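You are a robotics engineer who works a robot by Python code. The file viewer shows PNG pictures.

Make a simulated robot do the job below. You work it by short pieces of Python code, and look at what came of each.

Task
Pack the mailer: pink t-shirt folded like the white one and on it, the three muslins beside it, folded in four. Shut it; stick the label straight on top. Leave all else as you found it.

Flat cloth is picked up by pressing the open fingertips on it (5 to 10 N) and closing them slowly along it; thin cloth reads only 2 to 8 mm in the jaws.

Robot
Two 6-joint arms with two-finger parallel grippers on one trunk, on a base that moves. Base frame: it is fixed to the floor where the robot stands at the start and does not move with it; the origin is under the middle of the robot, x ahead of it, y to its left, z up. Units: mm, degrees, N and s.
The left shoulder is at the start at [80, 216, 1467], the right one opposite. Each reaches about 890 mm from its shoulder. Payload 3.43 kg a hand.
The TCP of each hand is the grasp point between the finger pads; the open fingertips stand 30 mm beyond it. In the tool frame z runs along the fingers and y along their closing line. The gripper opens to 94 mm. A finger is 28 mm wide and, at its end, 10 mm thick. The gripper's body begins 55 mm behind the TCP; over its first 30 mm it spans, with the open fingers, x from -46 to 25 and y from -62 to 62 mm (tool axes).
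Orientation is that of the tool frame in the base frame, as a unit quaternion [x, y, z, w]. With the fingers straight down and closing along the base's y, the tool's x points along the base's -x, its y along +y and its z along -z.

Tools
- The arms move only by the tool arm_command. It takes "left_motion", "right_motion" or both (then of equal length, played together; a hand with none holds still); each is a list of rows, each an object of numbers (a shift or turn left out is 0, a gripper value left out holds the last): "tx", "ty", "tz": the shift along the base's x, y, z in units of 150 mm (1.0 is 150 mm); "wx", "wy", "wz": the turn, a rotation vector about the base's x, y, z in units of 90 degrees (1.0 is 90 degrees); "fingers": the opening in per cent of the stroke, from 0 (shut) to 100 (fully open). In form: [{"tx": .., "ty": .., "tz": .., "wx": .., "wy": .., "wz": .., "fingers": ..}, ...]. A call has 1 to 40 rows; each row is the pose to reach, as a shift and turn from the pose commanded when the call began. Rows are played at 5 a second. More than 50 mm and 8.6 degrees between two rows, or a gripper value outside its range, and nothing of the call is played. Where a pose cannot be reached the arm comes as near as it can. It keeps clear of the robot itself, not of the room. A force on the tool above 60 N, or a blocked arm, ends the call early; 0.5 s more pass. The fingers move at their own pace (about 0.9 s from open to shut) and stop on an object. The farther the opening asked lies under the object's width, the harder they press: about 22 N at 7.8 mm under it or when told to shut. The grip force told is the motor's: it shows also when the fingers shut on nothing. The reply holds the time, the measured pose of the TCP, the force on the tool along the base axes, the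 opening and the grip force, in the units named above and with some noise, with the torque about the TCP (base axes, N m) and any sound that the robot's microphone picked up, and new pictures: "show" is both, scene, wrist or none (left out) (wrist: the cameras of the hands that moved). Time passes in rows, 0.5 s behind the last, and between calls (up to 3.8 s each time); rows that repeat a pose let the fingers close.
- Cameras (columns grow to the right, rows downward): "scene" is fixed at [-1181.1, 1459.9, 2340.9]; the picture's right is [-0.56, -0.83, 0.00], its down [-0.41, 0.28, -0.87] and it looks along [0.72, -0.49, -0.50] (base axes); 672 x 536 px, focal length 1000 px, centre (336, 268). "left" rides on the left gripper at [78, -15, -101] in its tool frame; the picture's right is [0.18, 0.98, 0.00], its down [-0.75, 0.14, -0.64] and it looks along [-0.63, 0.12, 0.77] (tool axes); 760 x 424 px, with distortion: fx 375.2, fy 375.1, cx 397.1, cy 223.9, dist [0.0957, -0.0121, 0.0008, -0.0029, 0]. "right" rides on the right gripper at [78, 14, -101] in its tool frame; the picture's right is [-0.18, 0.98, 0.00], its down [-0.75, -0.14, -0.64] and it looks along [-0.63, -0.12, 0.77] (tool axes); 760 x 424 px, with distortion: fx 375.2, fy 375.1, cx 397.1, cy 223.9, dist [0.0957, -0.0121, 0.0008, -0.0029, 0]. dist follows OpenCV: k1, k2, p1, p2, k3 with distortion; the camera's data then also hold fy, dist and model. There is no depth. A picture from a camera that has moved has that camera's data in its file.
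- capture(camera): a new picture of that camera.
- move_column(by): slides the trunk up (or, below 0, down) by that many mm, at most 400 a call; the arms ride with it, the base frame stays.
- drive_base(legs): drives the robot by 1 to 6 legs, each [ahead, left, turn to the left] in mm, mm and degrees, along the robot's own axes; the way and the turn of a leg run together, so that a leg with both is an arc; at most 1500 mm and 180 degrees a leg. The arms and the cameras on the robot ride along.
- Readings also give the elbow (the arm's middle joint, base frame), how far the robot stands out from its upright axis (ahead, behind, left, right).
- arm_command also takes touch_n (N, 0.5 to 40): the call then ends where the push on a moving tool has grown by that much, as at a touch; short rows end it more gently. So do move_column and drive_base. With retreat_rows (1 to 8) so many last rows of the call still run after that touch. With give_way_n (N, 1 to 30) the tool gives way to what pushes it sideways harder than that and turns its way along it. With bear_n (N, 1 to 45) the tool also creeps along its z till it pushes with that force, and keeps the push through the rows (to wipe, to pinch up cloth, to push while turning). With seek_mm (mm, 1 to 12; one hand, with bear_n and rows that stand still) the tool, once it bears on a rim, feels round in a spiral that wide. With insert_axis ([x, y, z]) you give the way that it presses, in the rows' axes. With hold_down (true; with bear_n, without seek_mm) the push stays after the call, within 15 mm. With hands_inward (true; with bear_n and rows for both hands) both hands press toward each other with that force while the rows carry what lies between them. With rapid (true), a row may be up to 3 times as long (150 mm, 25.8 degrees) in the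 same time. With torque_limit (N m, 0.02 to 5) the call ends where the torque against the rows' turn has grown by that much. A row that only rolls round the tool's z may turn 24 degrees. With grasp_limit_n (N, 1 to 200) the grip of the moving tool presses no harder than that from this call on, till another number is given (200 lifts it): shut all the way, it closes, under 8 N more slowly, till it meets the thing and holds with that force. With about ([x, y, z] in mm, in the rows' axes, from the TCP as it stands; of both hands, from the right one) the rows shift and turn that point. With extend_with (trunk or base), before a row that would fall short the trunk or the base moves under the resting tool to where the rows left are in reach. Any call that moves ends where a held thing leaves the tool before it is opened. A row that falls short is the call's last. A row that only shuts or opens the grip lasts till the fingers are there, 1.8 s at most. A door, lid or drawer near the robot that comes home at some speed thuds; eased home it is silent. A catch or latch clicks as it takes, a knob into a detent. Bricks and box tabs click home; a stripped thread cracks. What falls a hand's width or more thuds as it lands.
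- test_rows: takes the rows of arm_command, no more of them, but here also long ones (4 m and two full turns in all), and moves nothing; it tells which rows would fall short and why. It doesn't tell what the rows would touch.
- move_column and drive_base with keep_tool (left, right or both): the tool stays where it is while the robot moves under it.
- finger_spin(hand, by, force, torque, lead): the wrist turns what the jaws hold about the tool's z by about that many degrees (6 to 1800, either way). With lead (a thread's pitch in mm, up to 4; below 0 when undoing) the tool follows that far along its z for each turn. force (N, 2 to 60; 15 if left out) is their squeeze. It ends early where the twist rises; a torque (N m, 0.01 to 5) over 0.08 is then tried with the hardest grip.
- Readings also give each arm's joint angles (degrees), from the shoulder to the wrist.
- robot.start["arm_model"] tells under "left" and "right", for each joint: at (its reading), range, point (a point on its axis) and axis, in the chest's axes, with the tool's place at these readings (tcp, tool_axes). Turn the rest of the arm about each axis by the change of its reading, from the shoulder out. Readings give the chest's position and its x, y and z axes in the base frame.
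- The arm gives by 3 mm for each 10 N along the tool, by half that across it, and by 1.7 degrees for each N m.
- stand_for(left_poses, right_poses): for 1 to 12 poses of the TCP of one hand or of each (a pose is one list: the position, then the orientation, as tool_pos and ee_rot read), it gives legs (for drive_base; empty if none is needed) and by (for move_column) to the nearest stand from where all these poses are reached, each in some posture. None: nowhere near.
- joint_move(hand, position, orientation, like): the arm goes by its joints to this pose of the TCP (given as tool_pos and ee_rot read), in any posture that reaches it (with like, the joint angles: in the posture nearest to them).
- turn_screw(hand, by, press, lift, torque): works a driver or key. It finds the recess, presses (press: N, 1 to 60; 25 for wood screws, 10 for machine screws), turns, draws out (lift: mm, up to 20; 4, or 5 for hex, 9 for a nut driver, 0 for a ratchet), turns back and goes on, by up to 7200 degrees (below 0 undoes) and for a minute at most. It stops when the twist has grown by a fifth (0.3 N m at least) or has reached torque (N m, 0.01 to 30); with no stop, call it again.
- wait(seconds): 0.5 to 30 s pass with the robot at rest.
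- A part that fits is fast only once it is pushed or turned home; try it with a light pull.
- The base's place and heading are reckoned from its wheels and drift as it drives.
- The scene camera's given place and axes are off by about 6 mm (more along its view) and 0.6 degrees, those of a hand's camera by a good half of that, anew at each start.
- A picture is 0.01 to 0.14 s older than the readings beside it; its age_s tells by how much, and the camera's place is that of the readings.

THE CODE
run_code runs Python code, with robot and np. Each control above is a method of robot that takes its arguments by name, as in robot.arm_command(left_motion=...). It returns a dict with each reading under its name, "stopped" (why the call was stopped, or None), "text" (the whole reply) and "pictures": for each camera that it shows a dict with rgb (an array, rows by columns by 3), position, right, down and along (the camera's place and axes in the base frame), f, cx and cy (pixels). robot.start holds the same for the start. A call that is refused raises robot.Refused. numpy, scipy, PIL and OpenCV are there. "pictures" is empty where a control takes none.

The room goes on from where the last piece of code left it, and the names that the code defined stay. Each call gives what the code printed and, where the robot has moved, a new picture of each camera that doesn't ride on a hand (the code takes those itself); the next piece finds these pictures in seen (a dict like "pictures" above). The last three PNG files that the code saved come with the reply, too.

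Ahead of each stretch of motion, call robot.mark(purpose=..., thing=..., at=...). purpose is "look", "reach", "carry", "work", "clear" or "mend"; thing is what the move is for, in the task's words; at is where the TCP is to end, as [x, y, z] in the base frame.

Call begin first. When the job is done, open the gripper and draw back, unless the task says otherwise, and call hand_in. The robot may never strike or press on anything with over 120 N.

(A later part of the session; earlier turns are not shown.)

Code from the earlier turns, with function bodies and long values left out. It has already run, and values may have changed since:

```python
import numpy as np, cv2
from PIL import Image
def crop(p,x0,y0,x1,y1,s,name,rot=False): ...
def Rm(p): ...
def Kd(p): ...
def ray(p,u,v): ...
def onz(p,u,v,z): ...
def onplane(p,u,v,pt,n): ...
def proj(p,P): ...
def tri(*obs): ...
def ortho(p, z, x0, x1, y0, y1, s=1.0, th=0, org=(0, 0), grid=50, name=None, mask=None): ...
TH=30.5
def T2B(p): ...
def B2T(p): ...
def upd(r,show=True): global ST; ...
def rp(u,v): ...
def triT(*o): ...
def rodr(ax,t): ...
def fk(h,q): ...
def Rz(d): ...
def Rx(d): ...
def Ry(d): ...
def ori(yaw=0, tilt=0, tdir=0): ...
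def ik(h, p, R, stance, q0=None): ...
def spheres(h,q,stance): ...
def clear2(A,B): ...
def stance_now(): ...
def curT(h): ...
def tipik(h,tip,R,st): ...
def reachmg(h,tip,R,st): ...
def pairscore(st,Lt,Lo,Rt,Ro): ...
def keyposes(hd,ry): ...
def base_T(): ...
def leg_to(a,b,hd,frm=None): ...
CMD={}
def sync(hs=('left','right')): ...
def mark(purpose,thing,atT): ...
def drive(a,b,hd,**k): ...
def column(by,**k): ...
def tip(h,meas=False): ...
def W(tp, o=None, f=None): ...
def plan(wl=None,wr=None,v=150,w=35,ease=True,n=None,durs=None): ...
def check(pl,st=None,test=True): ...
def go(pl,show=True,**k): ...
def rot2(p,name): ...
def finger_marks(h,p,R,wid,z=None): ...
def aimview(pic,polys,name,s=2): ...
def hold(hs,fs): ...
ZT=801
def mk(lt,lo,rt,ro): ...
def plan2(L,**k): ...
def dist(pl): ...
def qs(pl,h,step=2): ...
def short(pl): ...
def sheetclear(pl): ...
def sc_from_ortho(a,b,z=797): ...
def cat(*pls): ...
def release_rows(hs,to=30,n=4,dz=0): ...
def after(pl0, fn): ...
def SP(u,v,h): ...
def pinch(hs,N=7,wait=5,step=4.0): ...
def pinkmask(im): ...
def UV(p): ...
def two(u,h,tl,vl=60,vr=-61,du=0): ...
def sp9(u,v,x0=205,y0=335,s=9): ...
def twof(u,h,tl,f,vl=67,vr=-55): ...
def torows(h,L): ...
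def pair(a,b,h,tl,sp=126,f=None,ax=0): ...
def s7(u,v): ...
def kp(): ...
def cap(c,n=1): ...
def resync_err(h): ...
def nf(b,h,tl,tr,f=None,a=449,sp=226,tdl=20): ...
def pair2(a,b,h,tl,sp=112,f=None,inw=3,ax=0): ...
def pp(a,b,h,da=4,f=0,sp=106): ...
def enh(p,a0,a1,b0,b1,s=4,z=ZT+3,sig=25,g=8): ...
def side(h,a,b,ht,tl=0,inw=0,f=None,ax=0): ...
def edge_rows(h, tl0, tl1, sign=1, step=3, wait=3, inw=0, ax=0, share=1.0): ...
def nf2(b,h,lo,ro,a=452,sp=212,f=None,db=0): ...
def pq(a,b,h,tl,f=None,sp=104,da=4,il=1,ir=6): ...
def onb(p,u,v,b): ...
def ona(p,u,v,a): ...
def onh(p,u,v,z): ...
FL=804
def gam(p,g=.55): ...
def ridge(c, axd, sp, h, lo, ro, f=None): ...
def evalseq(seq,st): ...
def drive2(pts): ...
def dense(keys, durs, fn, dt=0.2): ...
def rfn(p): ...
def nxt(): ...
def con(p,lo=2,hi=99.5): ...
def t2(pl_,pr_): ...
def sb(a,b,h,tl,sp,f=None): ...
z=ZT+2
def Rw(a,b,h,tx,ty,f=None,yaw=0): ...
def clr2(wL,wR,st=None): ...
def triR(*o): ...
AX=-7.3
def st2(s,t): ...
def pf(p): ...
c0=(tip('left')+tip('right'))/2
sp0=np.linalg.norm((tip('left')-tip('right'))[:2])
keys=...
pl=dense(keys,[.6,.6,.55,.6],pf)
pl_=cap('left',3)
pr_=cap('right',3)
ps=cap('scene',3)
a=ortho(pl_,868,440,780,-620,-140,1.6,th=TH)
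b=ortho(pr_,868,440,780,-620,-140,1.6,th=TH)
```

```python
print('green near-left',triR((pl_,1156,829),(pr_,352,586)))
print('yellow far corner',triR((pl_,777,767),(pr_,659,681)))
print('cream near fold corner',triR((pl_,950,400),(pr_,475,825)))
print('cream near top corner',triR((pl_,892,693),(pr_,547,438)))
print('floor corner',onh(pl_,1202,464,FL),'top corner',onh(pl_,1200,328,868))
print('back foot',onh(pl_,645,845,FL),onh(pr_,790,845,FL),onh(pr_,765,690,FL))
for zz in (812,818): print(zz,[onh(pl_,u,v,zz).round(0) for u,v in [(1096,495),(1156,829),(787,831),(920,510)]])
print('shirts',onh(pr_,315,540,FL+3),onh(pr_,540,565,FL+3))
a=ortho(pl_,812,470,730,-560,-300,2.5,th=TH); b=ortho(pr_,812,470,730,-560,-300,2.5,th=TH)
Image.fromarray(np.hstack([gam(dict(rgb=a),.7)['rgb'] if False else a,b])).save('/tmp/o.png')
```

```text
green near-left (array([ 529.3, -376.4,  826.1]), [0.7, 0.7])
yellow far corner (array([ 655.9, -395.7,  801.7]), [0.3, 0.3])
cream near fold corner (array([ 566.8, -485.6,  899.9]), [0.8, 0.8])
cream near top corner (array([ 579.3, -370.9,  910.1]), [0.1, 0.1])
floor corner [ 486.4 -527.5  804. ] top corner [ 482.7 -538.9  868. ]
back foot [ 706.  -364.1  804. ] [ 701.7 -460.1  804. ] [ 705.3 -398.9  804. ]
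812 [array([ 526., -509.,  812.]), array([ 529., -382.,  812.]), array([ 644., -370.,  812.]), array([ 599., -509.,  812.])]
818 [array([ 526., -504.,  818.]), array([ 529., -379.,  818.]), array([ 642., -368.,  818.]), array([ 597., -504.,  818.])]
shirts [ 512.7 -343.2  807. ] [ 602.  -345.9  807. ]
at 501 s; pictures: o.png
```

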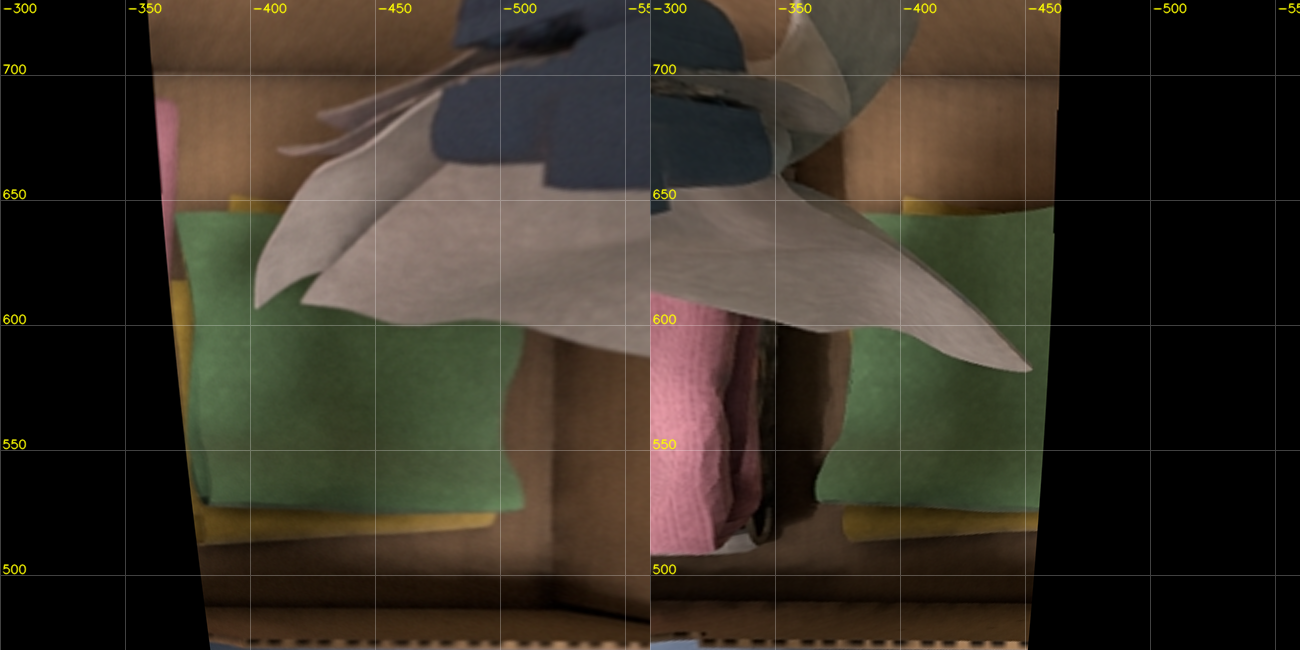

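```python
c0=(tip('left')+tip('right'))/2; sp1=np.linalg.norm((tip('left')-tip('right'))[:2])
K=lambda a,b,h,tl,f=None:[a,b,h,tl,0,sp1,6,6.5]+([] if f is None else [f])
keys=[[c0[0],c0[1],c0[2]-ZT,25,1.0,sp1,6,6.5],K(624,-430,172,25),K(652,-438,136,25),K(656,-438,101,24),K(644,-438,87,23),K(622,-438,83,21.5),K(598,-438,72,20),K(572,-438,51,18),K(549,-438,32,17)]
pl=dense(keys,[.5,.5,.55,.35,.4,.4,.45,.5],pf); check(pl)
if 'every row' in short(pl):
    mark('carry','cream muslin',[540,-438,ZT+61])
    r=go(pl)
    pl_=cap('left',3); pr_=cap('right',3)
    rot2(pl_,'/tmp/l.png'); rot2(pr_,'/tmp/r.png')
```

```text
left N 20 min margin 13 at 0 max step 20.1 0.9
right N 20 min margin 12 at 0 max step 20.2 0.9
min arm clearance 20 at 0
every row is in reach
t 505.6 stopped None base [266.3, -293.7, 30.9] chest [268.3, -293.6, 1384.7]
  left T [ 539.8 -387.9  861.3] F [ 1.5 -0.2  0.3] w 3.5 gf 6.6 q [-31.7, 3.0, 0.0, 99.3, -3.5, -84.7, -59.7]
  right T [ 540.  -485.   861.8] F [-0.   0.9 -0.7] w 2.8 gf 22.6 q [-16.3, -3.8, 0.0, 106.9, 1.4, -85.1, -74.1]
  >> ["left joints allow a turn about the tool's z of: [110.0, -230.0]", "right joints allow a turn about the tool's z of: [150.0, -90.0]"]
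at 506 s; pictures: scene, l.png, r.png
```

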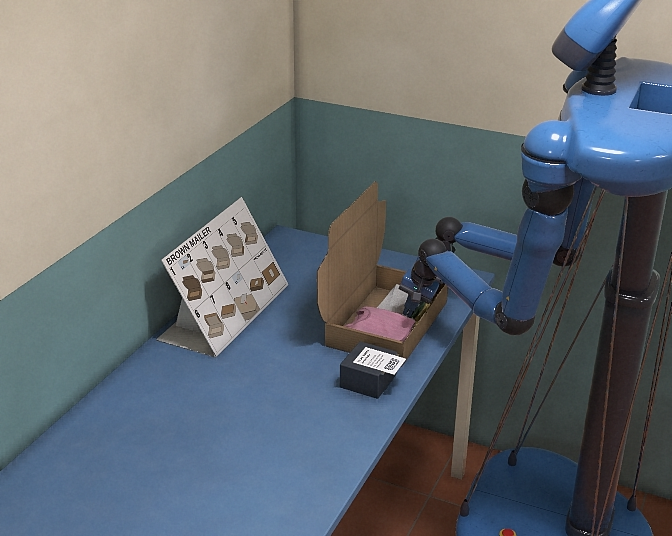

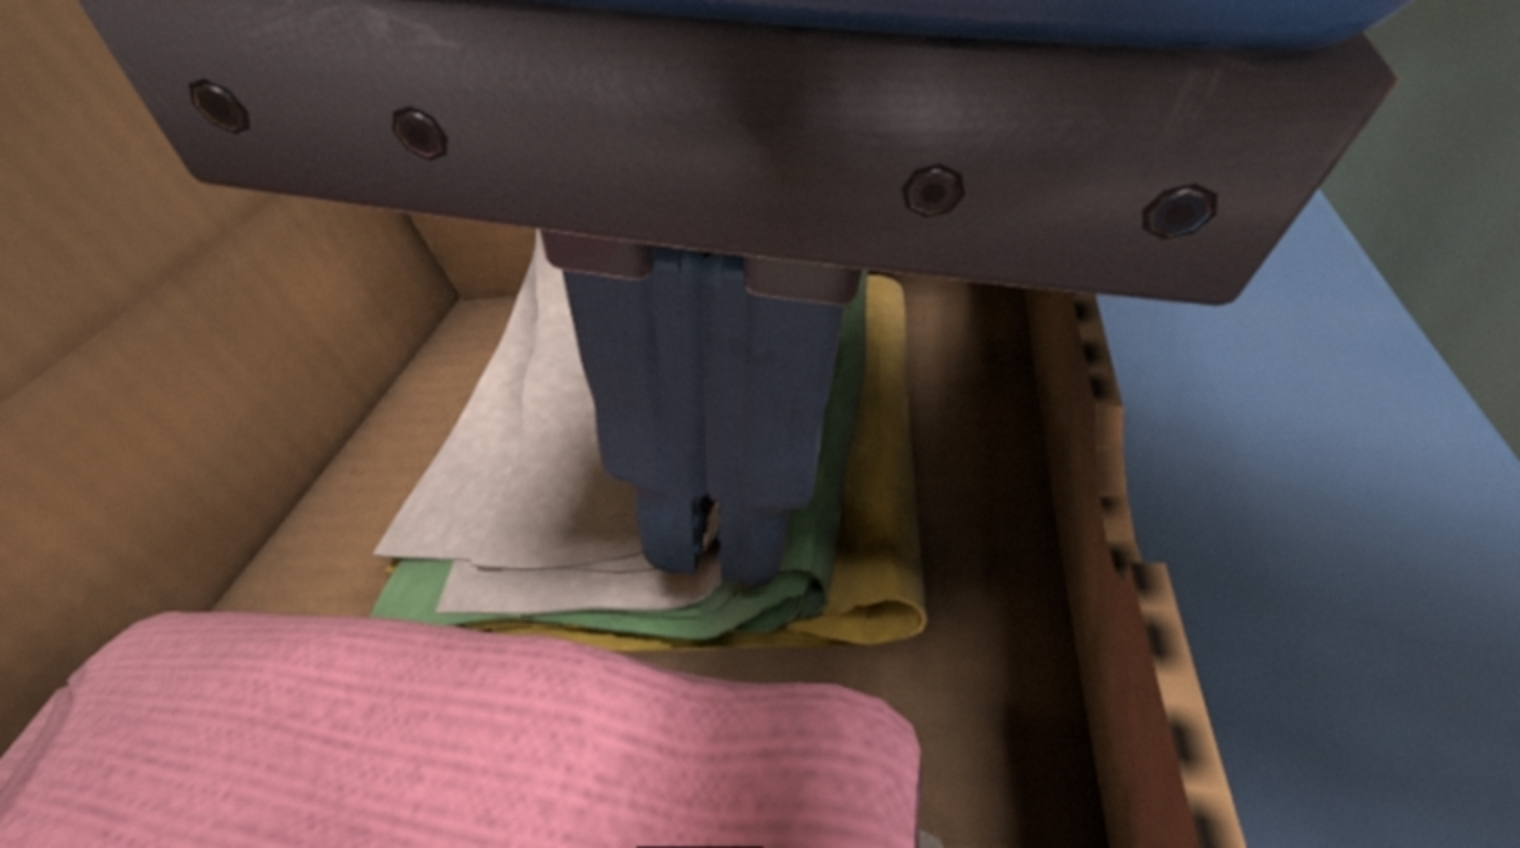

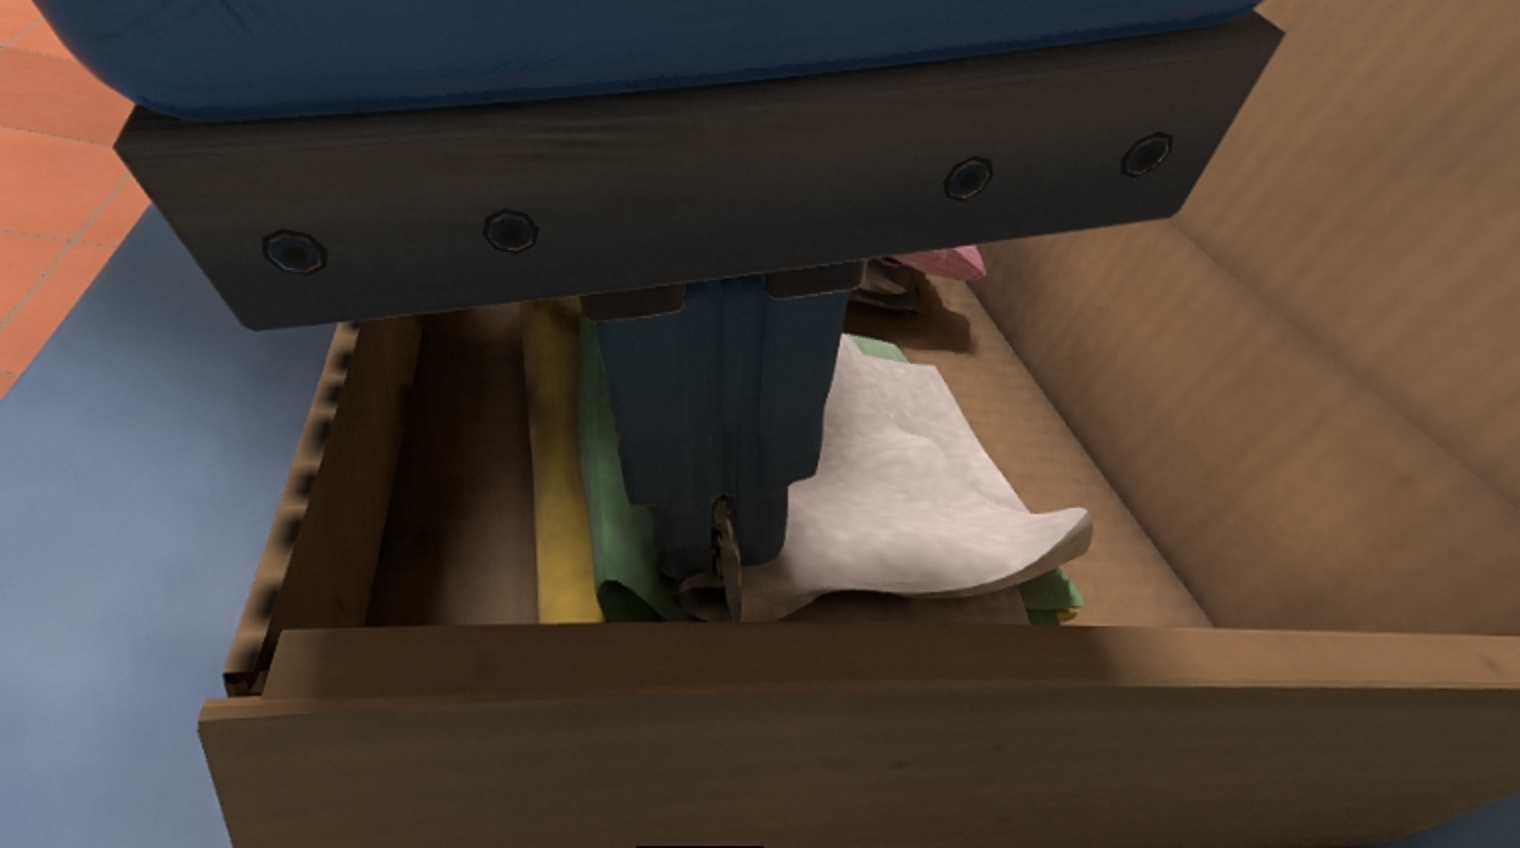

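```python
keys=[K(549,-438,32,17,0),K(548,-438,32,17,16),K(544,-438,33,15,25),K(533,-438,36,10,26),K(528,-438,62,10,26),K(538,-438,100,13,26)]
keys[-1][5]=sp1+10; keys[-2][5]=sp1+2
pl=dense(keys,[.5,.45,.45,.45,.5],pf); check(pl)
if 'every row' in short(pl):
    mark('clear','cream muslin',[531,-438,ZT+129])
    r=go(pl)
    pl_=cap('left',3); pr_=cap('right',3); ps=cap('scene',4)
    rot2(pl_,'/tmp/l.png'); rot2(pr_,'/tmp/r.png'); crop(ps,290,170,490,400,4.5,'/tmp/s.png')
```

```text
left N 14 min margin 14 at 13 max step 14.0 2.5
right N 14 min margin 13 at 13 max step 14.0 2.5
min arm clearance 16 at 6
every row is in reach
t 514.4 stopped None base [266.3, -293.7, 30.9] chest [268.6, -293.5, 1384.7]
  left T [ 531.3 -382.6  930.7] F [ 1.3 -1.  -1.7] w 25.5 gf 0.0 q [-30.7, 5.7, 0.0, 109.5, -1.4, -101.0, -60.8]
  right T [ 531.9 -490.4  930.4] F [-1.   1.1 -0.7] w 25.5 gf 0.1 q [-15.1, -0.5, 0.0, 116.8, 3.0, -102.2, -74.2]
  >> ["left joints allow a turn about the tool's z of: [110.0, -230.0]", "right joints allow a turn about the tool's z of: [240.0, -90.0]"]
at 514 s; pictures: scene, l.png, r.png, s.png
```

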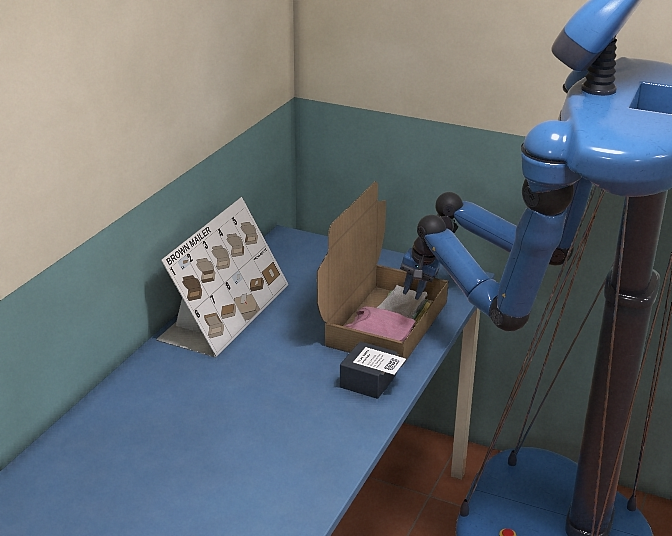

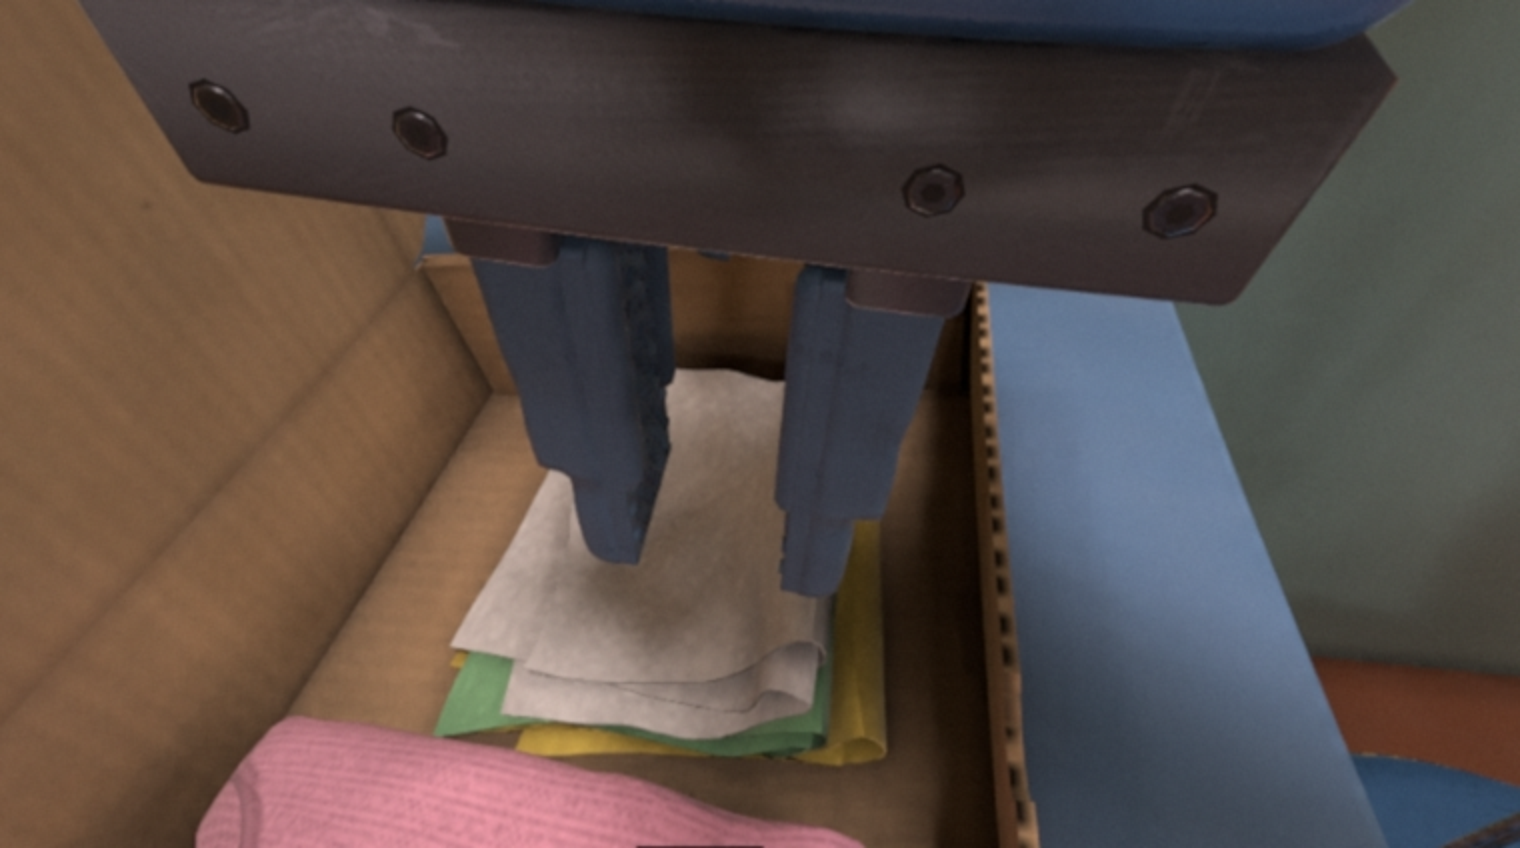

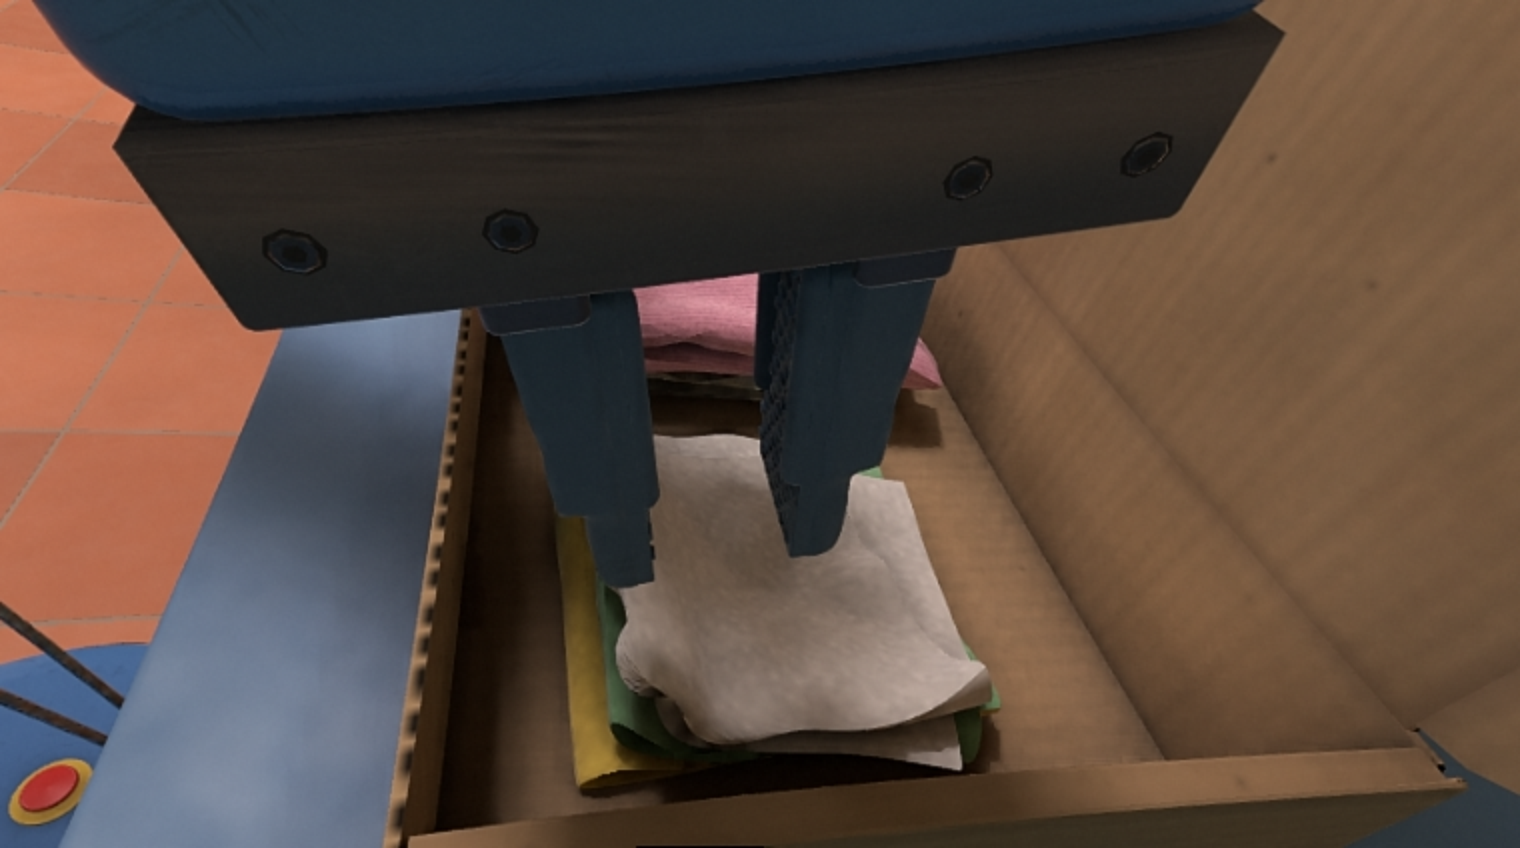

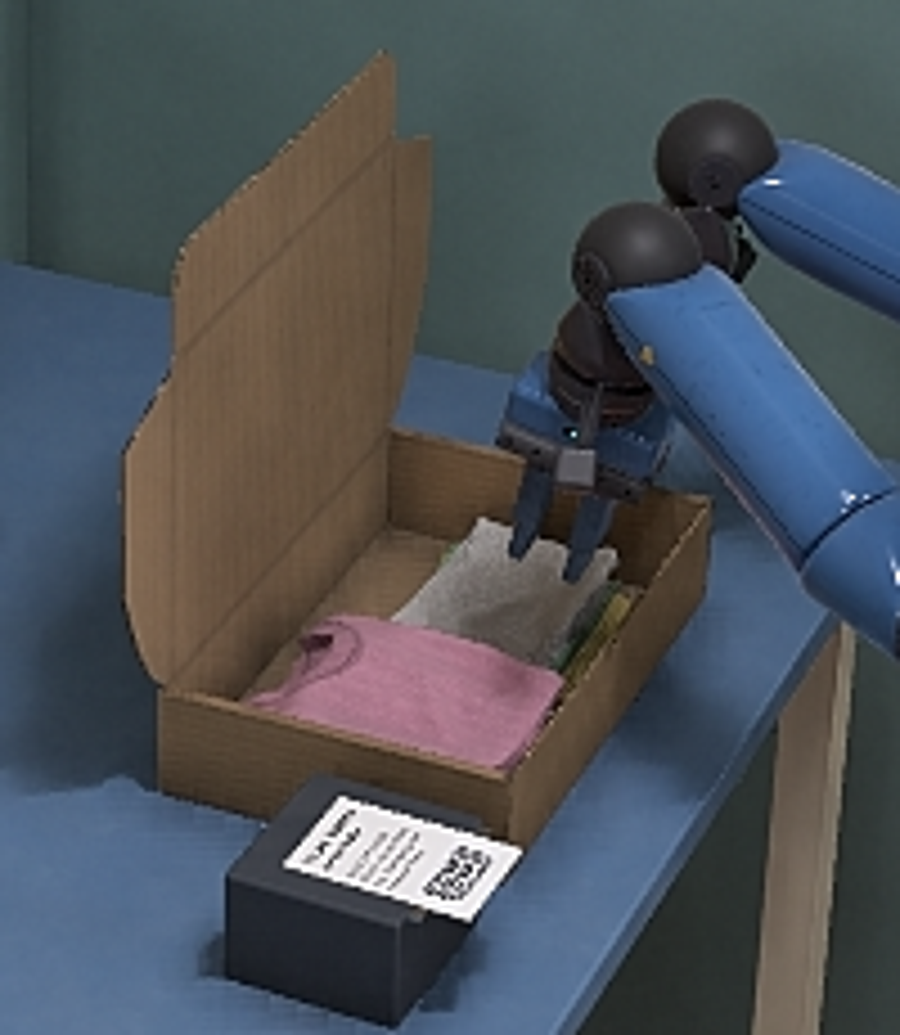

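```python
ps=cap('scene',12)
def orthoA(p,a,b0,b1,z0,z1,s=2,grid=50):
    H=int((z1-z0)*s); Wd=int((b1-b0)*s)
    zz=z1-(np.arange(H)+.5)/s; bb=b1-(np.arange(Wd)+.5)/s
    Z,B=np.meshgrid(zz,bb,indexing='ij'); P=np.stack([np.full_like(Z,a),B,Z],-1).reshape(-1,3)@Rz(TH).T
    uv=proj(p,P).astype(np.float32).reshape(H,Wd,2); im=cv2.remap(p['rgb'],uv[...,0],uv[...,1],cv2.INTER_CUBIC)
    ov=im.copy()
    for g in range(int(np.ceil(z0/grid))*grid,int(z1)+1,grid): r=int((z1-g)*s); cv2.line(ov,(0,r),(Wd,r),(255,255,255),1); cv2.putText(im,str(g),(2,r-2),0,.4,(255,255,0),1,cv2.LINE_AA); cv2.putText(ov,str(g),(2,r-2),0,.4,(255,255,0),1,cv2.LINE_AA)
    for g in range(int(np.ceil(b0/grid))*grid,int(b1)+1,grid): r=int((b1-g)*s); cv2.line(ov,(r,0),(r,H),(255,255,255),1); cv2.putText(im,str(g),(r+2,12),0,.4,(255,255,0),1,cv2.LINE_AA); cv2.putText(ov,str(g),(r+2,12),0,.4,(255,255,0),1,cv2.LINE_AA)
    return cv2.addWeighted(ov,.2,im,.8,0)
crop(ps,305,170,405,370,6,'/tmp/s.png')
# box foot corners in the scene picture
for n,(u,v) in dict(backleft=(290+160/4.5,170+792/4.5),frontright=(290+706/4.5,170+592/4.5)).items(): print(n,B2T(onz(ps,u,v,ZT)))
for n,(u,v) in dict(backleft=(290+160/4.5,170+686/4.5),frontleft=(290+513/4.5,170+782/4.5),frontright=(290+711/4.5,170+496/4.5),backright=(290+391/4.5,170+428/4.5)).items(): print(n,B2T(onz(ps,u,v,868)))
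Image.fromarray(orthoA(ps,700,-640,-60,790,1190,2.2)).save('/tmp/o.png')
print(robot.start['text'][:1500])
import os; print([f for f in os.listdir('/tmp') if f.endswith('.png')])
```

```text
backleft [ 706.1 -160.7  801. ]
frontright [ 485.7 -516.6  801. ]
backleft [ 711.9 -173.5  868. ]
frontleft [ 483.  -169.2  868. ]
frontright [ 489.2 -524.7  868. ]
backright [ 709.3 -517.8  868. ]
t: 0.0
left_tool_pos: [496.5, 242.6, 1017.1]
left_ee_rot: [0.0, 1.0, 0.0, 0.0]
left_force: [0.0, 0.0, 0.0]
left_moment: [0.0, 0.0, 0.0]
left_grip_width: 94.1
left_grip_force: 0.0
left_joint angles: [3.7, 12.4, 0.0, 102.8, 0.0, -115.2, -3.7]
left_elbow: [194.0, 223.0, 1121.0]
right_tool_pos: [538.2, -245.0, 949.1]
right_ee_rot: [0.0, 1.0, 0.0, 0.0]
right_force: [0.0, 0.0, 0.0]
right_moment: [0.0, 0.0, 0.0]
right_grip_width: 94.1
right_grip_force: 0.0
right_joint angles: [3.7, 16.8, 0.0, 84.2, 0.0, -101.0, -3.7]
right_elbow: [220.0, -225.0, 1130.0]
trunk travel left (down, up): [-798.0, 42.0]
robot x, y, heading: [0.0, -2.4, -0.1]
stands out: [580.0, 330.0, 300.0, 310.0]
chest position: [0.3, 0.0, 1466.4]
chest axes: [[1.0, 0.0, -0.0002], [0.0, 1.0, 0.0], [0.0002, 0.0, 1.0]]
['r.png', 's.png', 'l.png', 'o.png']
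at 514 s; pictures: s.png, o.png
```

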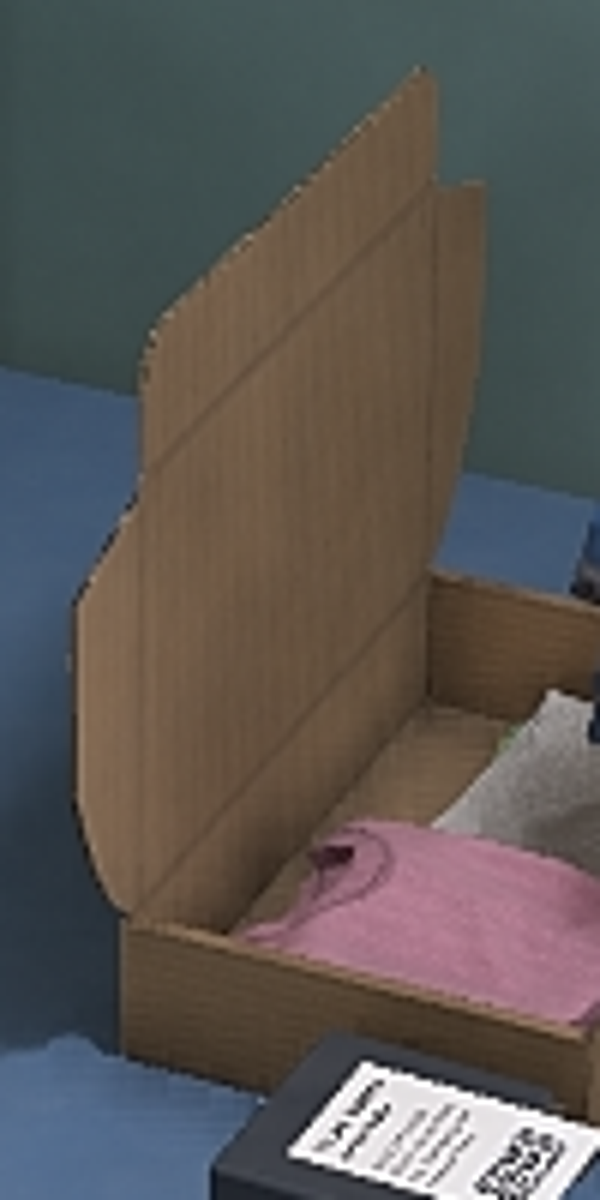

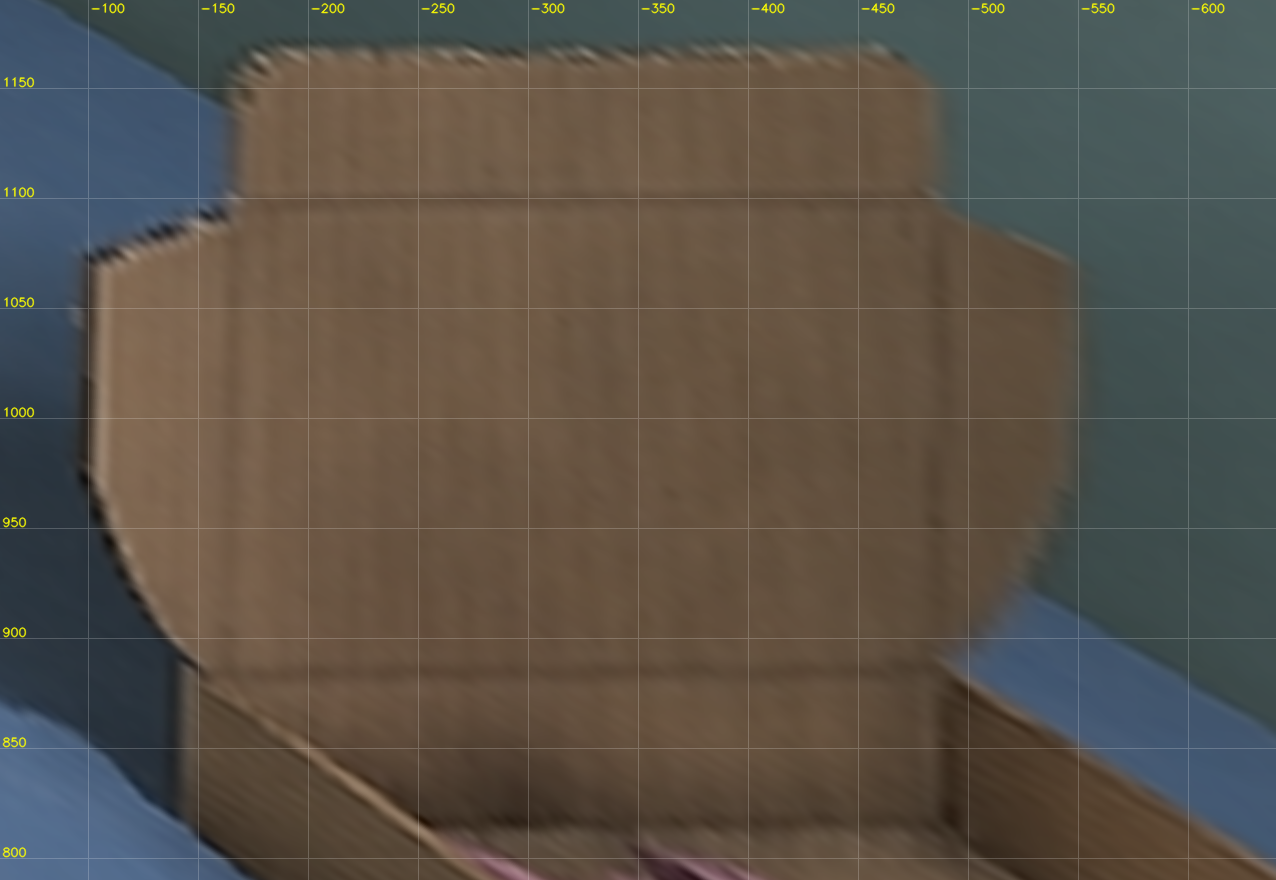

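```python
pl_=cap('left',8); pr_=cap('right',8)
def bright(p,g=.6):
    q=dict(p); q['rgb']=(255*(p['rgb']/255.)**g).astype(np.uint8); return q
def cropR(p,u0,v0,u1,v1,s,name,g=.7):
    # crop given in 2x rotated pixels
    im=Image.fromarray(bright(p,g)['rgb']).rotate(180).crop((u0//2,v0//2,u1//2,v1//2)); im=im.resize((int(im.width*s),int(im.height*s)),Image.BICUBIC)
    if name: im.save(name)
    return im
cropR(pl_,340,180,560,420,7,'/tmp/l.png'); cropR(pr_,1280,620,1520,848,7,'/tmp/r.png')
print('floor back right',onh(pl_,497,393,FL), 'back foot',onh(pl_,290,712,FL),onh(pr_,1165,758,FL),onh(pr_,950,400,FL))
print('front top',onh(pl_,1008,660,868),onh(pl_,982,300,868),onh(pr_,400,800,868),onh(pr_,465,330,868))
print('right wall inner top',onh(pr_,410,836,868),onh(pr_,900,776,868),onh(pr_,1412,747,868),'outer',onh(pr_,900,838,868),onh(pr_,1440,785,868))
```

```text
floor back right [ 700.9 -532.6  804. ] back foot [ 705.3 -378.   804. ] [ 698.8 -507.5  804. ] [ 699.9 -343.4  804. ]
front top [ 484.6 -377.6  868. ] [ 483.1 -498.9  868. ] [ 483.8 -522.8  868. ] [ 485.2 -389.3  868. ]
right wall inner top [ 486.2 -528.7  868. ] [ 577.1 -529.   868. ] [ 703.8 -531.3  868. ] outer [ 572.9 -539.5  868. ] [ 702.4 -539.3  868. ]
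at 514 s; pictures: l.png, r.png
```

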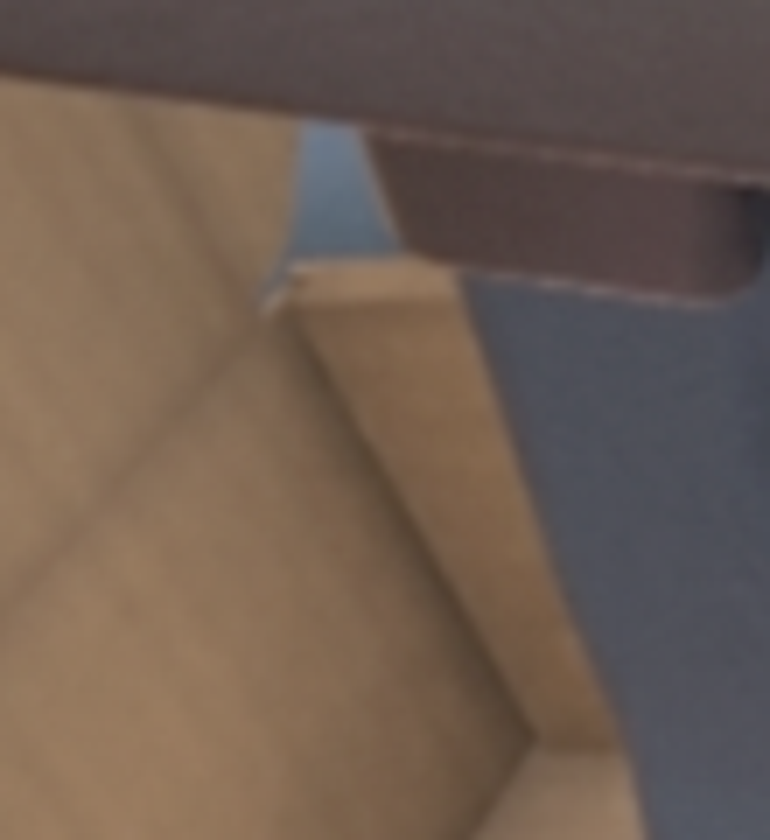

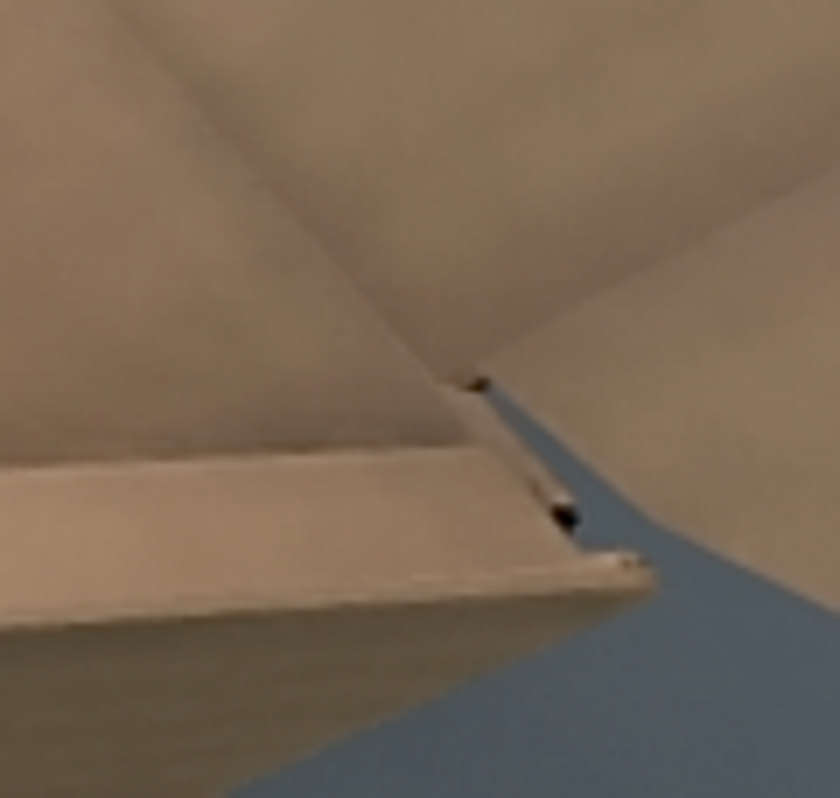

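```python
print('hinge corner',triR((pl_,416.6,269.1),(pr_,1417.1,730)))
print('outer top back',triR((pl_,424.9,256),(pr_,1465.7,783.4)))
print('inner top back',triR((pl_,425.7,268),(pr_,1417,747)))
for n,(u,v) in dict(h1=(0,720),h2=(200,490),h3=(340,350)).items(): print(n,ona(pl_,u,v,704))
for n,(u,v) in dict(h1=(1000,250),h2=(1200,490),c1=(1520,670)).items(): print(n,ona(pr_,u,v,704))
print(robot.start['arm_model']['right'])
```

```text
hinge corner (array([ 702.7, -529.7,  874.9]), [1.8, 1.8])
outer top back (array([ 704.5, -540.6,  874.2]), [2.2, 2.2])
inner top back (array([ 700.8, -532.7,  873.4]), [1.8, 1.8])
h1 [ 704.  -342.6  878.8]
h2 [ 704.  -406.9  881.6]
h3 [ 704.  -475.   878.2]
h1 [ 704.  -320.3  872.1]
h2 [ 704.  -456.9  870.8]
c1 [ 704.  -528.7  898.4]
{'at': [3.68, 16.8, 0.0, 84.17, 0.03, -101.0, -3.69], 'range': [[-107.0, 107.0], [-66.0, 124.0], [0.0, 0.0], [2.0, 147.0], [-164.0, 164.0], [-115.0, 115.0], [-172.0, 172.0]], 'point': [[79.6, -215.6, 102.1], [79.7, -215.6, 0.2], [111.0, -217.6, -103.9], [219.6, -224.6, -336.0], [326.2, -231.5, -353.0], [537.8, -245.1, -311.8], [537.8, -245.1, -381.8]], 'axis': [[0.0002, 0.0, -1.0], [-0.0642, -0.9979, 0.0], [0.0, 0.0, 0.0], [-0.0642, -0.9979, 0.0], [0.9796, -0.0631, 0.1906], [-0.0642, -0.9979, -0.0005], [-0.0003, 0.0005, -1.0]], 'slides': [False, False, False, False, False, False, False], 'tcp': [537.7, -245.0, -516.8], 'tool_axes': [[-1.0, -0.0002, 0.0003], [-0.0002, 1.0, 0.0005], [-0.0003, 0.0005, -1.0]]}
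at 514 s; pictures: none, as the robot has not moved
```

```python
LA=704.5; HZ=873.; BR=-529.; BL=-205.; LL=211.
eA,eB,eZ=np.eye(3)
def frame(zt,xt):
    zt=np.array(zt,float); zt/=np.linalg.norm(zt); xt=np.array(xt,float); xt-=zt*(xt@zt); xt/=np.linalg.norm(xt)
    return np.stack([xt,np.cross(zt,xt),zt],1)
def RB(deg): return rodr(eB,np.radians(-deg))   # top toward the robot
def lidpose(p,R,psi):
    H=np.array([LA,0,HZ]); return H+RB(psi)@(p-H),RB(psi)@R
def tuckfork(h,th,phi=35,inn=45,rho=30,back=0,f=None,psi=0,cam=-1,off=0):
    s=1 if h=='left' else -1; c,sn=np.cos(np.radians(phi)),np.sin(np.radians(phi))
    R=frame([0,-s*c,-sn],cam*np.array([0,-s*sn,c])); C=np.array([LA,(BL if s>0 else BR),HZ+LL])
    p=np.array([off,-s*inn,rho])-back*R[:,2]
    p,R=lidpose(C+RB(th)@p,RB(th)@R,psi); return W(p,R,f)
def sidefork(h,th,phi=25,l=130,r=30,back=0,f=None,psi=0,cam=-1,off=0):
    s=1 if h=='left' else -1; c,sn=np.cos(np.radians(phi)),np.sin(np.radians(phi))
    R=frame([0,-s*c,-sn],cam*np.array([0,-s*sn,c])); C=np.array([LA,(BL if s>0 else BR),HZ+l])
    p=np.array([off,s*r,0])-back*R[:,2]
    p,R=lidpose(C+Rz(s*th)@p,Rz(s*th)@R,psi); return W(p,R,f)
st=stance_now(); print(st)
def show(h,ws,st):
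    for w in ws:
        q,m=tipik(h,w[0],w[1],st); print('  ',h,np.round(w[0]),round(m),None if q is None else np.round(q))
for cz in (1385,1450):
  s2=(st[0],st[1],st[2],cz); print('chest',cz)
  for phi in (25,40):
    print(' tuck phi',phi); show('left',[tuckfork('left',0,phi,back=70)]+[tuckfork('left',t,phi) for t in (0,50,105)],s2)
  for h in('left','right'):
    print(' side'); show(h,[sidefork(h,0,back=60)]+[sidefork(h,t) for t in (0,50,95,120)],s2)
```

```text
(np.float64(82.4710829656272), np.float64(-389.21296288083295), 0.3999999999999986, np.float64(1384.7))
chest 1385
 tuck phi 25
   left [ 704. -187. 1144.] -2 [  20.   43.   71.   73. -117.  -74.]
   left [ 704. -250. 1114.] 3 [  14.   38.   75.   71. -112.  -74.]
   left [ 682. -250. 1103.] 20 [  17.   21.   95.   75.  -95. -117.]
   left [ 676. -250. 1076.] -2 [ 18.  14.  85.  95. -83. 174.]
 tuck phi 40
   left [ 704. -196. 1159.] -8 [  16.   46.   79.   61. -123.  -70.]
   left [ 704. -250. 1114.] -2 [  10.   40.   81.   58. -117.  -71.]
   left [ 682. -250. 1103.] 25 [  14.   16.  109.   60.  -90. -108.]
   left [ 676. -250. 1076.] -2 [ 15.   4.  94.  97. -66. 174.]
 side
   left [ 704. -121. 1028.] 1 [  26.   46.   44.   63. -114. -101.]
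   left [ 704. -175. 1003.] 6 [  21.   41.   50.   64. -109.  -99.]
   left [ 682. -186. 1003.] 42 [ 19.   5. 105.  54. -73. -57.]
   left [ 675. -208. 1003.] 29 [-10.  -6. 118. -18. -49.  19.]
   left [ 679. -220. 1003.] 40 [-25.   3. 107. -52. -70.  54.]
 side
   right [ 704. -613. 1028.] 3 [  23.   41.   54.   65. -112.  -95.]
   right [ 704. -559. 1003.] 8 [  18.   37.   57.   65. -107.  -94.]
   right [ 682. -548. 1003.] 39 [ 13.   3. 108.  51. -69. -53.]
   right [ 675. -526. 1003.] 31 [-17.  -5. 116. -27. -51.  28.]
   right [ 679. -514. 1003.] 41 [-30.   6. 104. -55. -74.  58.]
chest 1450
 tuck phi 25
   left [ 704. -187. 1144.] 1 [  20.   40.   64.   69. -114.  -84.]
   left [ 704. -250. 1114.] 7 [  14.   36.   67.   68. -108.  -84.]
   left [ 682. -250. 1103.] 23 [  17.   18.   87.   74.  -92. -127.]
   left [ 676. -250. 1076.] 10 [ 18.  14.  72.  97. -84. 162.]
 tuck phi 40
   left [ 704. -196. 1159.] -4 [  16.   41.   76.   57. -119.  -78.]
   left [ 704. -250. 1114.] 3 [  10.   36.   75.   54. -112.  -79.]
   left [ 682. -250. 1103.] 30 [  14.   12.  102.   60.  -85. -118.]
   left [ 676. -250. 1076.] 11 [ 15.   5.  82. 102. -68. 161.]
 side
   left [ 704. -121. 1028.] -5 None
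   left [ 704. -175. 1003.] 14 [  21.   47.   26.   59. -101. -115.]
   left [ 682. -186. 1003.] 48 [ 19.   4.  95.  58. -67. -68.]
   left [ 675. -208. 1003.] 40 [-10.  -8. 107. -23. -37.  25.]
   left [ 679. -220. 1003.] 50 [-25.   2.  97. -56. -63.  65.]
 side
   right [ 704. -613. 1028.] 9 [  23.   44.   38.   61. -106. -108.]
   right [ 704. -559. 1003.] 14 [  18.   40.   40.   62. -101. -107.]
   right [ 682. -548. 1003.] 49 [ 13.   1.  98.  55. -62. -63.]
   right [ 675. -526. 1003.] 41 [-17.  -7. 106. -32. -41.  36.]
   right [ 679. -514. 1003.] 47 [-30.   4.  94. -59. -68.  69.]
at 514 s; pictures: none, as the robot has not moved
```

```python
def mm(h,ws,st): return round(min(reachmg(h,w[0],w[1],st)[1] for w in ws))
for da in (0,-50):
 for cz in (1385,1420,1450,1480):
  s2=(st[0]+da,st[1],st[2],cz); out=[]
  for phi in (30,36,42):
    ws=[tuckfork('right',0,phi,rho=32,back=62,cam=1)]+[tuckfork('right',t,phi,rho=32,cam=1) for t in (0,30,60,90,125)]
    out.append(mm('right',ws,s2))
  o2=[]
  for phi,l in ((20,140),(30,140),(40,130)):
    o2.append([mm(h,[sidefork(h,0,phi,l,back=48)]+[sidefork(h,t,phi,l) for t in (0,30,60,90,105,125)],s2) for h in('left','right')])
  print(da,cz,'tuck',out,'side',o2)
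s2=(st[0],st[1],st[2],1450)
show('right',[tuckfork('right',0,36,rho=32,back=62,cam=1)]+[tuckfork('right',t,36,rho=32,cam=1) for t in (0,30,60,90,125)],s2)
for h in('left','right'): show(h,[sidefork(h,t,30,140,psi=ps_) for t,ps_ in ((0,0),(50,0),(95,0),(95,15),(95,30),(95,40))],s2)
```

```text
0 1385 tuck [-1, -3, -6] side [[2, 3], [0, 2], [-1, 0]]
0 1420 tuck [1, -1, -4] side [[6, 6], [4, 5], [3, 4]]
0 1450 tuck [3, 1, -2] side [[-8, 10], [7, 8], [6, 7]]
0 1480 tuck [5, 3, 1] side [[-11, -7], [12, 11], [10, 11]]
-50 1385 tuck [3, 1, -1] side [[-10, -6], [-5, 8], [7, 7]]
-50 1420 tuck [5, 3, 1] side [[-13, -9], [-8, 13], [12, 11]]
-50 1450 tuck [7, 6, 4] side [[-16, -12], [-10, -7], [-6, 16]]
-50 1480 tuck [10, 8, 6] side [[-18, -15], [-13, -10], [-9, -6]]
   right [ 704. -534. 1152.] 1 [  13.   38.   78.   60. -114.  105.]
   right [ 704. -484. 1116.] 7 [   8.   35.   77.   58. -108.  104.]
   right [ 688. -484. 1112.] 21 [  9.  20.  96.  58. -94.  83.]
   right [ 677. -484. 1100.] 39 [ 10.   8. 102.  66. -76.  51.]
   right [ 672. -484. 1084.] 50 [ 11.   3.  92.  87. -65.   6.]
   right [ 678. -484. 1066.] 39 [ 10.  12.  64. 115. -76. -51.]
   left [ 704. -175. 1013.] 11 [  20.   42.   41.   57. -104. -106.]
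   left [ 682. -186. 1013.] 44 [ 18.   5.  99.  51. -71. -61.]
   left [ 675. -208. 1013.] 36 [-10.  -6. 111. -17. -47.  19.]
   left [ 639. -208. 1000.] 40 [-12. -15. 107. -44. -23.  47.]
   left [ 609. -208.  979.] 37 [ -14.  -18.   94. -127.  -23.  132.]
   left [ 592. -208.  961.] 14 [ -15.  -16.   80. -150.  -40.  156.]
   right [ 704. -559. 1013.] 12 [  17.   37.   50.   58. -103. -101.]
   right [ 682. -548. 1013.] 46 [ 12.   2. 101.  48. -66. -56.]
   right [ 675. -526. 1013.] 38 [-17.  -5. 109. -26. -50.  29.]
   right [ 639. -526. 1000.] 41 [-21. -14. 106. -56. -30.  60.]
   right [ 609. -526.  979.] 49 [ -24.  -17.   93. -114.  -32.  120.]
   right [ 592. -526.  961.] 28 [ -25.  -14.   79. -136.  -46.  144.]
at 514 s; pictures: none, as the robot has not moved
```

```python
mark('reach','mailer lid: tuck flap',[704,-560,1169])
r=column(88); st=stance_now(); print(st,tip('left'),tip('right'))
def qT(h,q,st):
    p,R,_=fk(h,np.array(q,float)); Rs=Rz(st[2]); return Rs@p+np.array([st[0],st[1],st[3]]),Rs@R
def qcur(h,st): return ik(h,*CMD[h],st)[0]
def jway(h,w1,tips,ss,fs,st,w0=None):
    # orientation by joint interpolation, fingertips by given waypoints
    q0=qcur(h,st) if w0 is None else tipik(h,w0[0],w0[1],st)[0]; q1=tipik(h,w1[0],w1[1],st)[0]; out=[]
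    for tp,s,f in zip(tips,ss,fs):
        p,R=qT(h,q0+(q1-q0)*s,st); out.append(W(p+30*R[:,2] if tp is None else tp,R,f))
    return out+[w1]
PT=34; PS=32; LS=140
wR=tuckfork('right',0,PT,rho=32,back=64,f=44,cam=1)
wL=sidefork('left',0,PS,LS,f=44); wL=(np.array([LA,-146,1090.]),wL[1],44)
show('right',[wR],st); show('left',[wL],st)
ss=[.06,.25,.5,.72,.9]
wr=jway('right',wR,[[542,-502,1010],[560,-520,1055],[595,-534,1108],[638,-538,1143],[682,-538,1154]],ss,[28,32,38,44,44],st)
wl=jway('left',wL,[[545,-350,1005],[572,-272,1034],[612,-196,1064],[652,-156,1084],[686,-146,1090]],[.12,.36,.62,.82,.94],[28,32,38,44,44],st)
pl=plan(wl,wr,durs=[.4,.95,1.2,1.1,.9,.6]); check(pl)
def envclear(pl,st,psi=0):
    # least distance of the hand spheres to the upright lid outline (as a flat plate)
    out={}
    for h in pl:
        best=(999,0,0)
        for i,(p,R,f) in enumerate(pl[h]):
            pts=[(p+R@np.array([x,y*(f/2+6),zz]),6) for x in(-9,9) for y in(-1,1) for zz in(25,5,-20,-45)]+[(p+R@np.array([x,y,zz]),0) for x in(-46,25) for y in(-62,62) for zz in(-55,-85,-110)]+[(p+R@np.array([80,-15 if h=='left' else 15,-108]),28)]
            for k,(P,rad) in enumerate(pts):
                d=min(boxd(P,[LA-2,BR,800],[LA+2,BL,1149]),boxd(P,[LA-2,BR-62,900],[LA+2,BL+62,1062]),boxd(P,[LA-2,BR-35,900],[LA+2,BL+35,1078]),boxd(P,[482,-541,800],[706,-190,872]))-rad
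                if d<best[0]: best=(round(d),i,k)
        out[h]=best
    return out
def boxd(P,lo,hi): return float(np.linalg.norm(np.maximum(0,np.maximum(np.array(lo)-P,P-np.array(hi)))))
print(envclear(pl,st))
```

```text
t 516.0 stopped None base [266.3, -293.7, 30.9] chest [268.4, -293.6, 1472.6]
  left T [ 531.2 -383.  1017.4] F [ 1.5  0.  -0.3] w 25.5 gf 0.1 q [-30.7, 5.7, 0.0, 109.3, -1.4, -100.8, -60.7]
  right T [ 531.2 -490.5 1017.7] F [-0.3  0.5 -0.1] w 25.5 gf 0.0 q [-15.1, -0.7, 0.0, 116.8, 3.0, -102.0, -74.2]
(np.float64(82.24800329724278), np.float64(-389.197618124285), 0.3999999999999986, np.float64(1472.6)) [ 537.9 -386.1  988.3] [ 537.8 -487.   988.7]
   right [ 704. -537. 1152.] 3 [  14.   37.   74.   61. -112.  101.]
   left [ 704. -146. 1090.] 4 [  22.   42.   52.   57. -111.  -99.]
left N 28 min margin -8 at 12 max step 20.3 3.8
right N 28 min margin -9 at 14 max step 12.5 7.8
min arm clearance 47 at 0
left hand would fall short: row 7, 8, 9, 10, 11, 12, 13, 14, 15, 16, 17, 18, 19, 20, 21, 22, 23 (row 7: joint 5 at its end (1 is at the shoulder); short by 17.0 mm and 2.0 degrees; another posture of the arm reaches the last pose; with extend_with the robot looks for a place from which the rows are in reach)
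right hand would fall short: row 7, 8, 9, 10, 11, 12, 13, 14, 15, 16, 17, 18, 19, 20, 21, 22, 23, 24, 25, 26, 27, 28 (row 7: joint 5 at its end (1 is at the shoulder); short by 5.0 mm and 3.0 degrees; another posture of the arm reaches the last pose; with extend_with the robot looks for a place from which the rows are in reach)
{'left': (16, 21, 12), 'right': (8, 22, 4)}
at 516 s; pictures: scene
```

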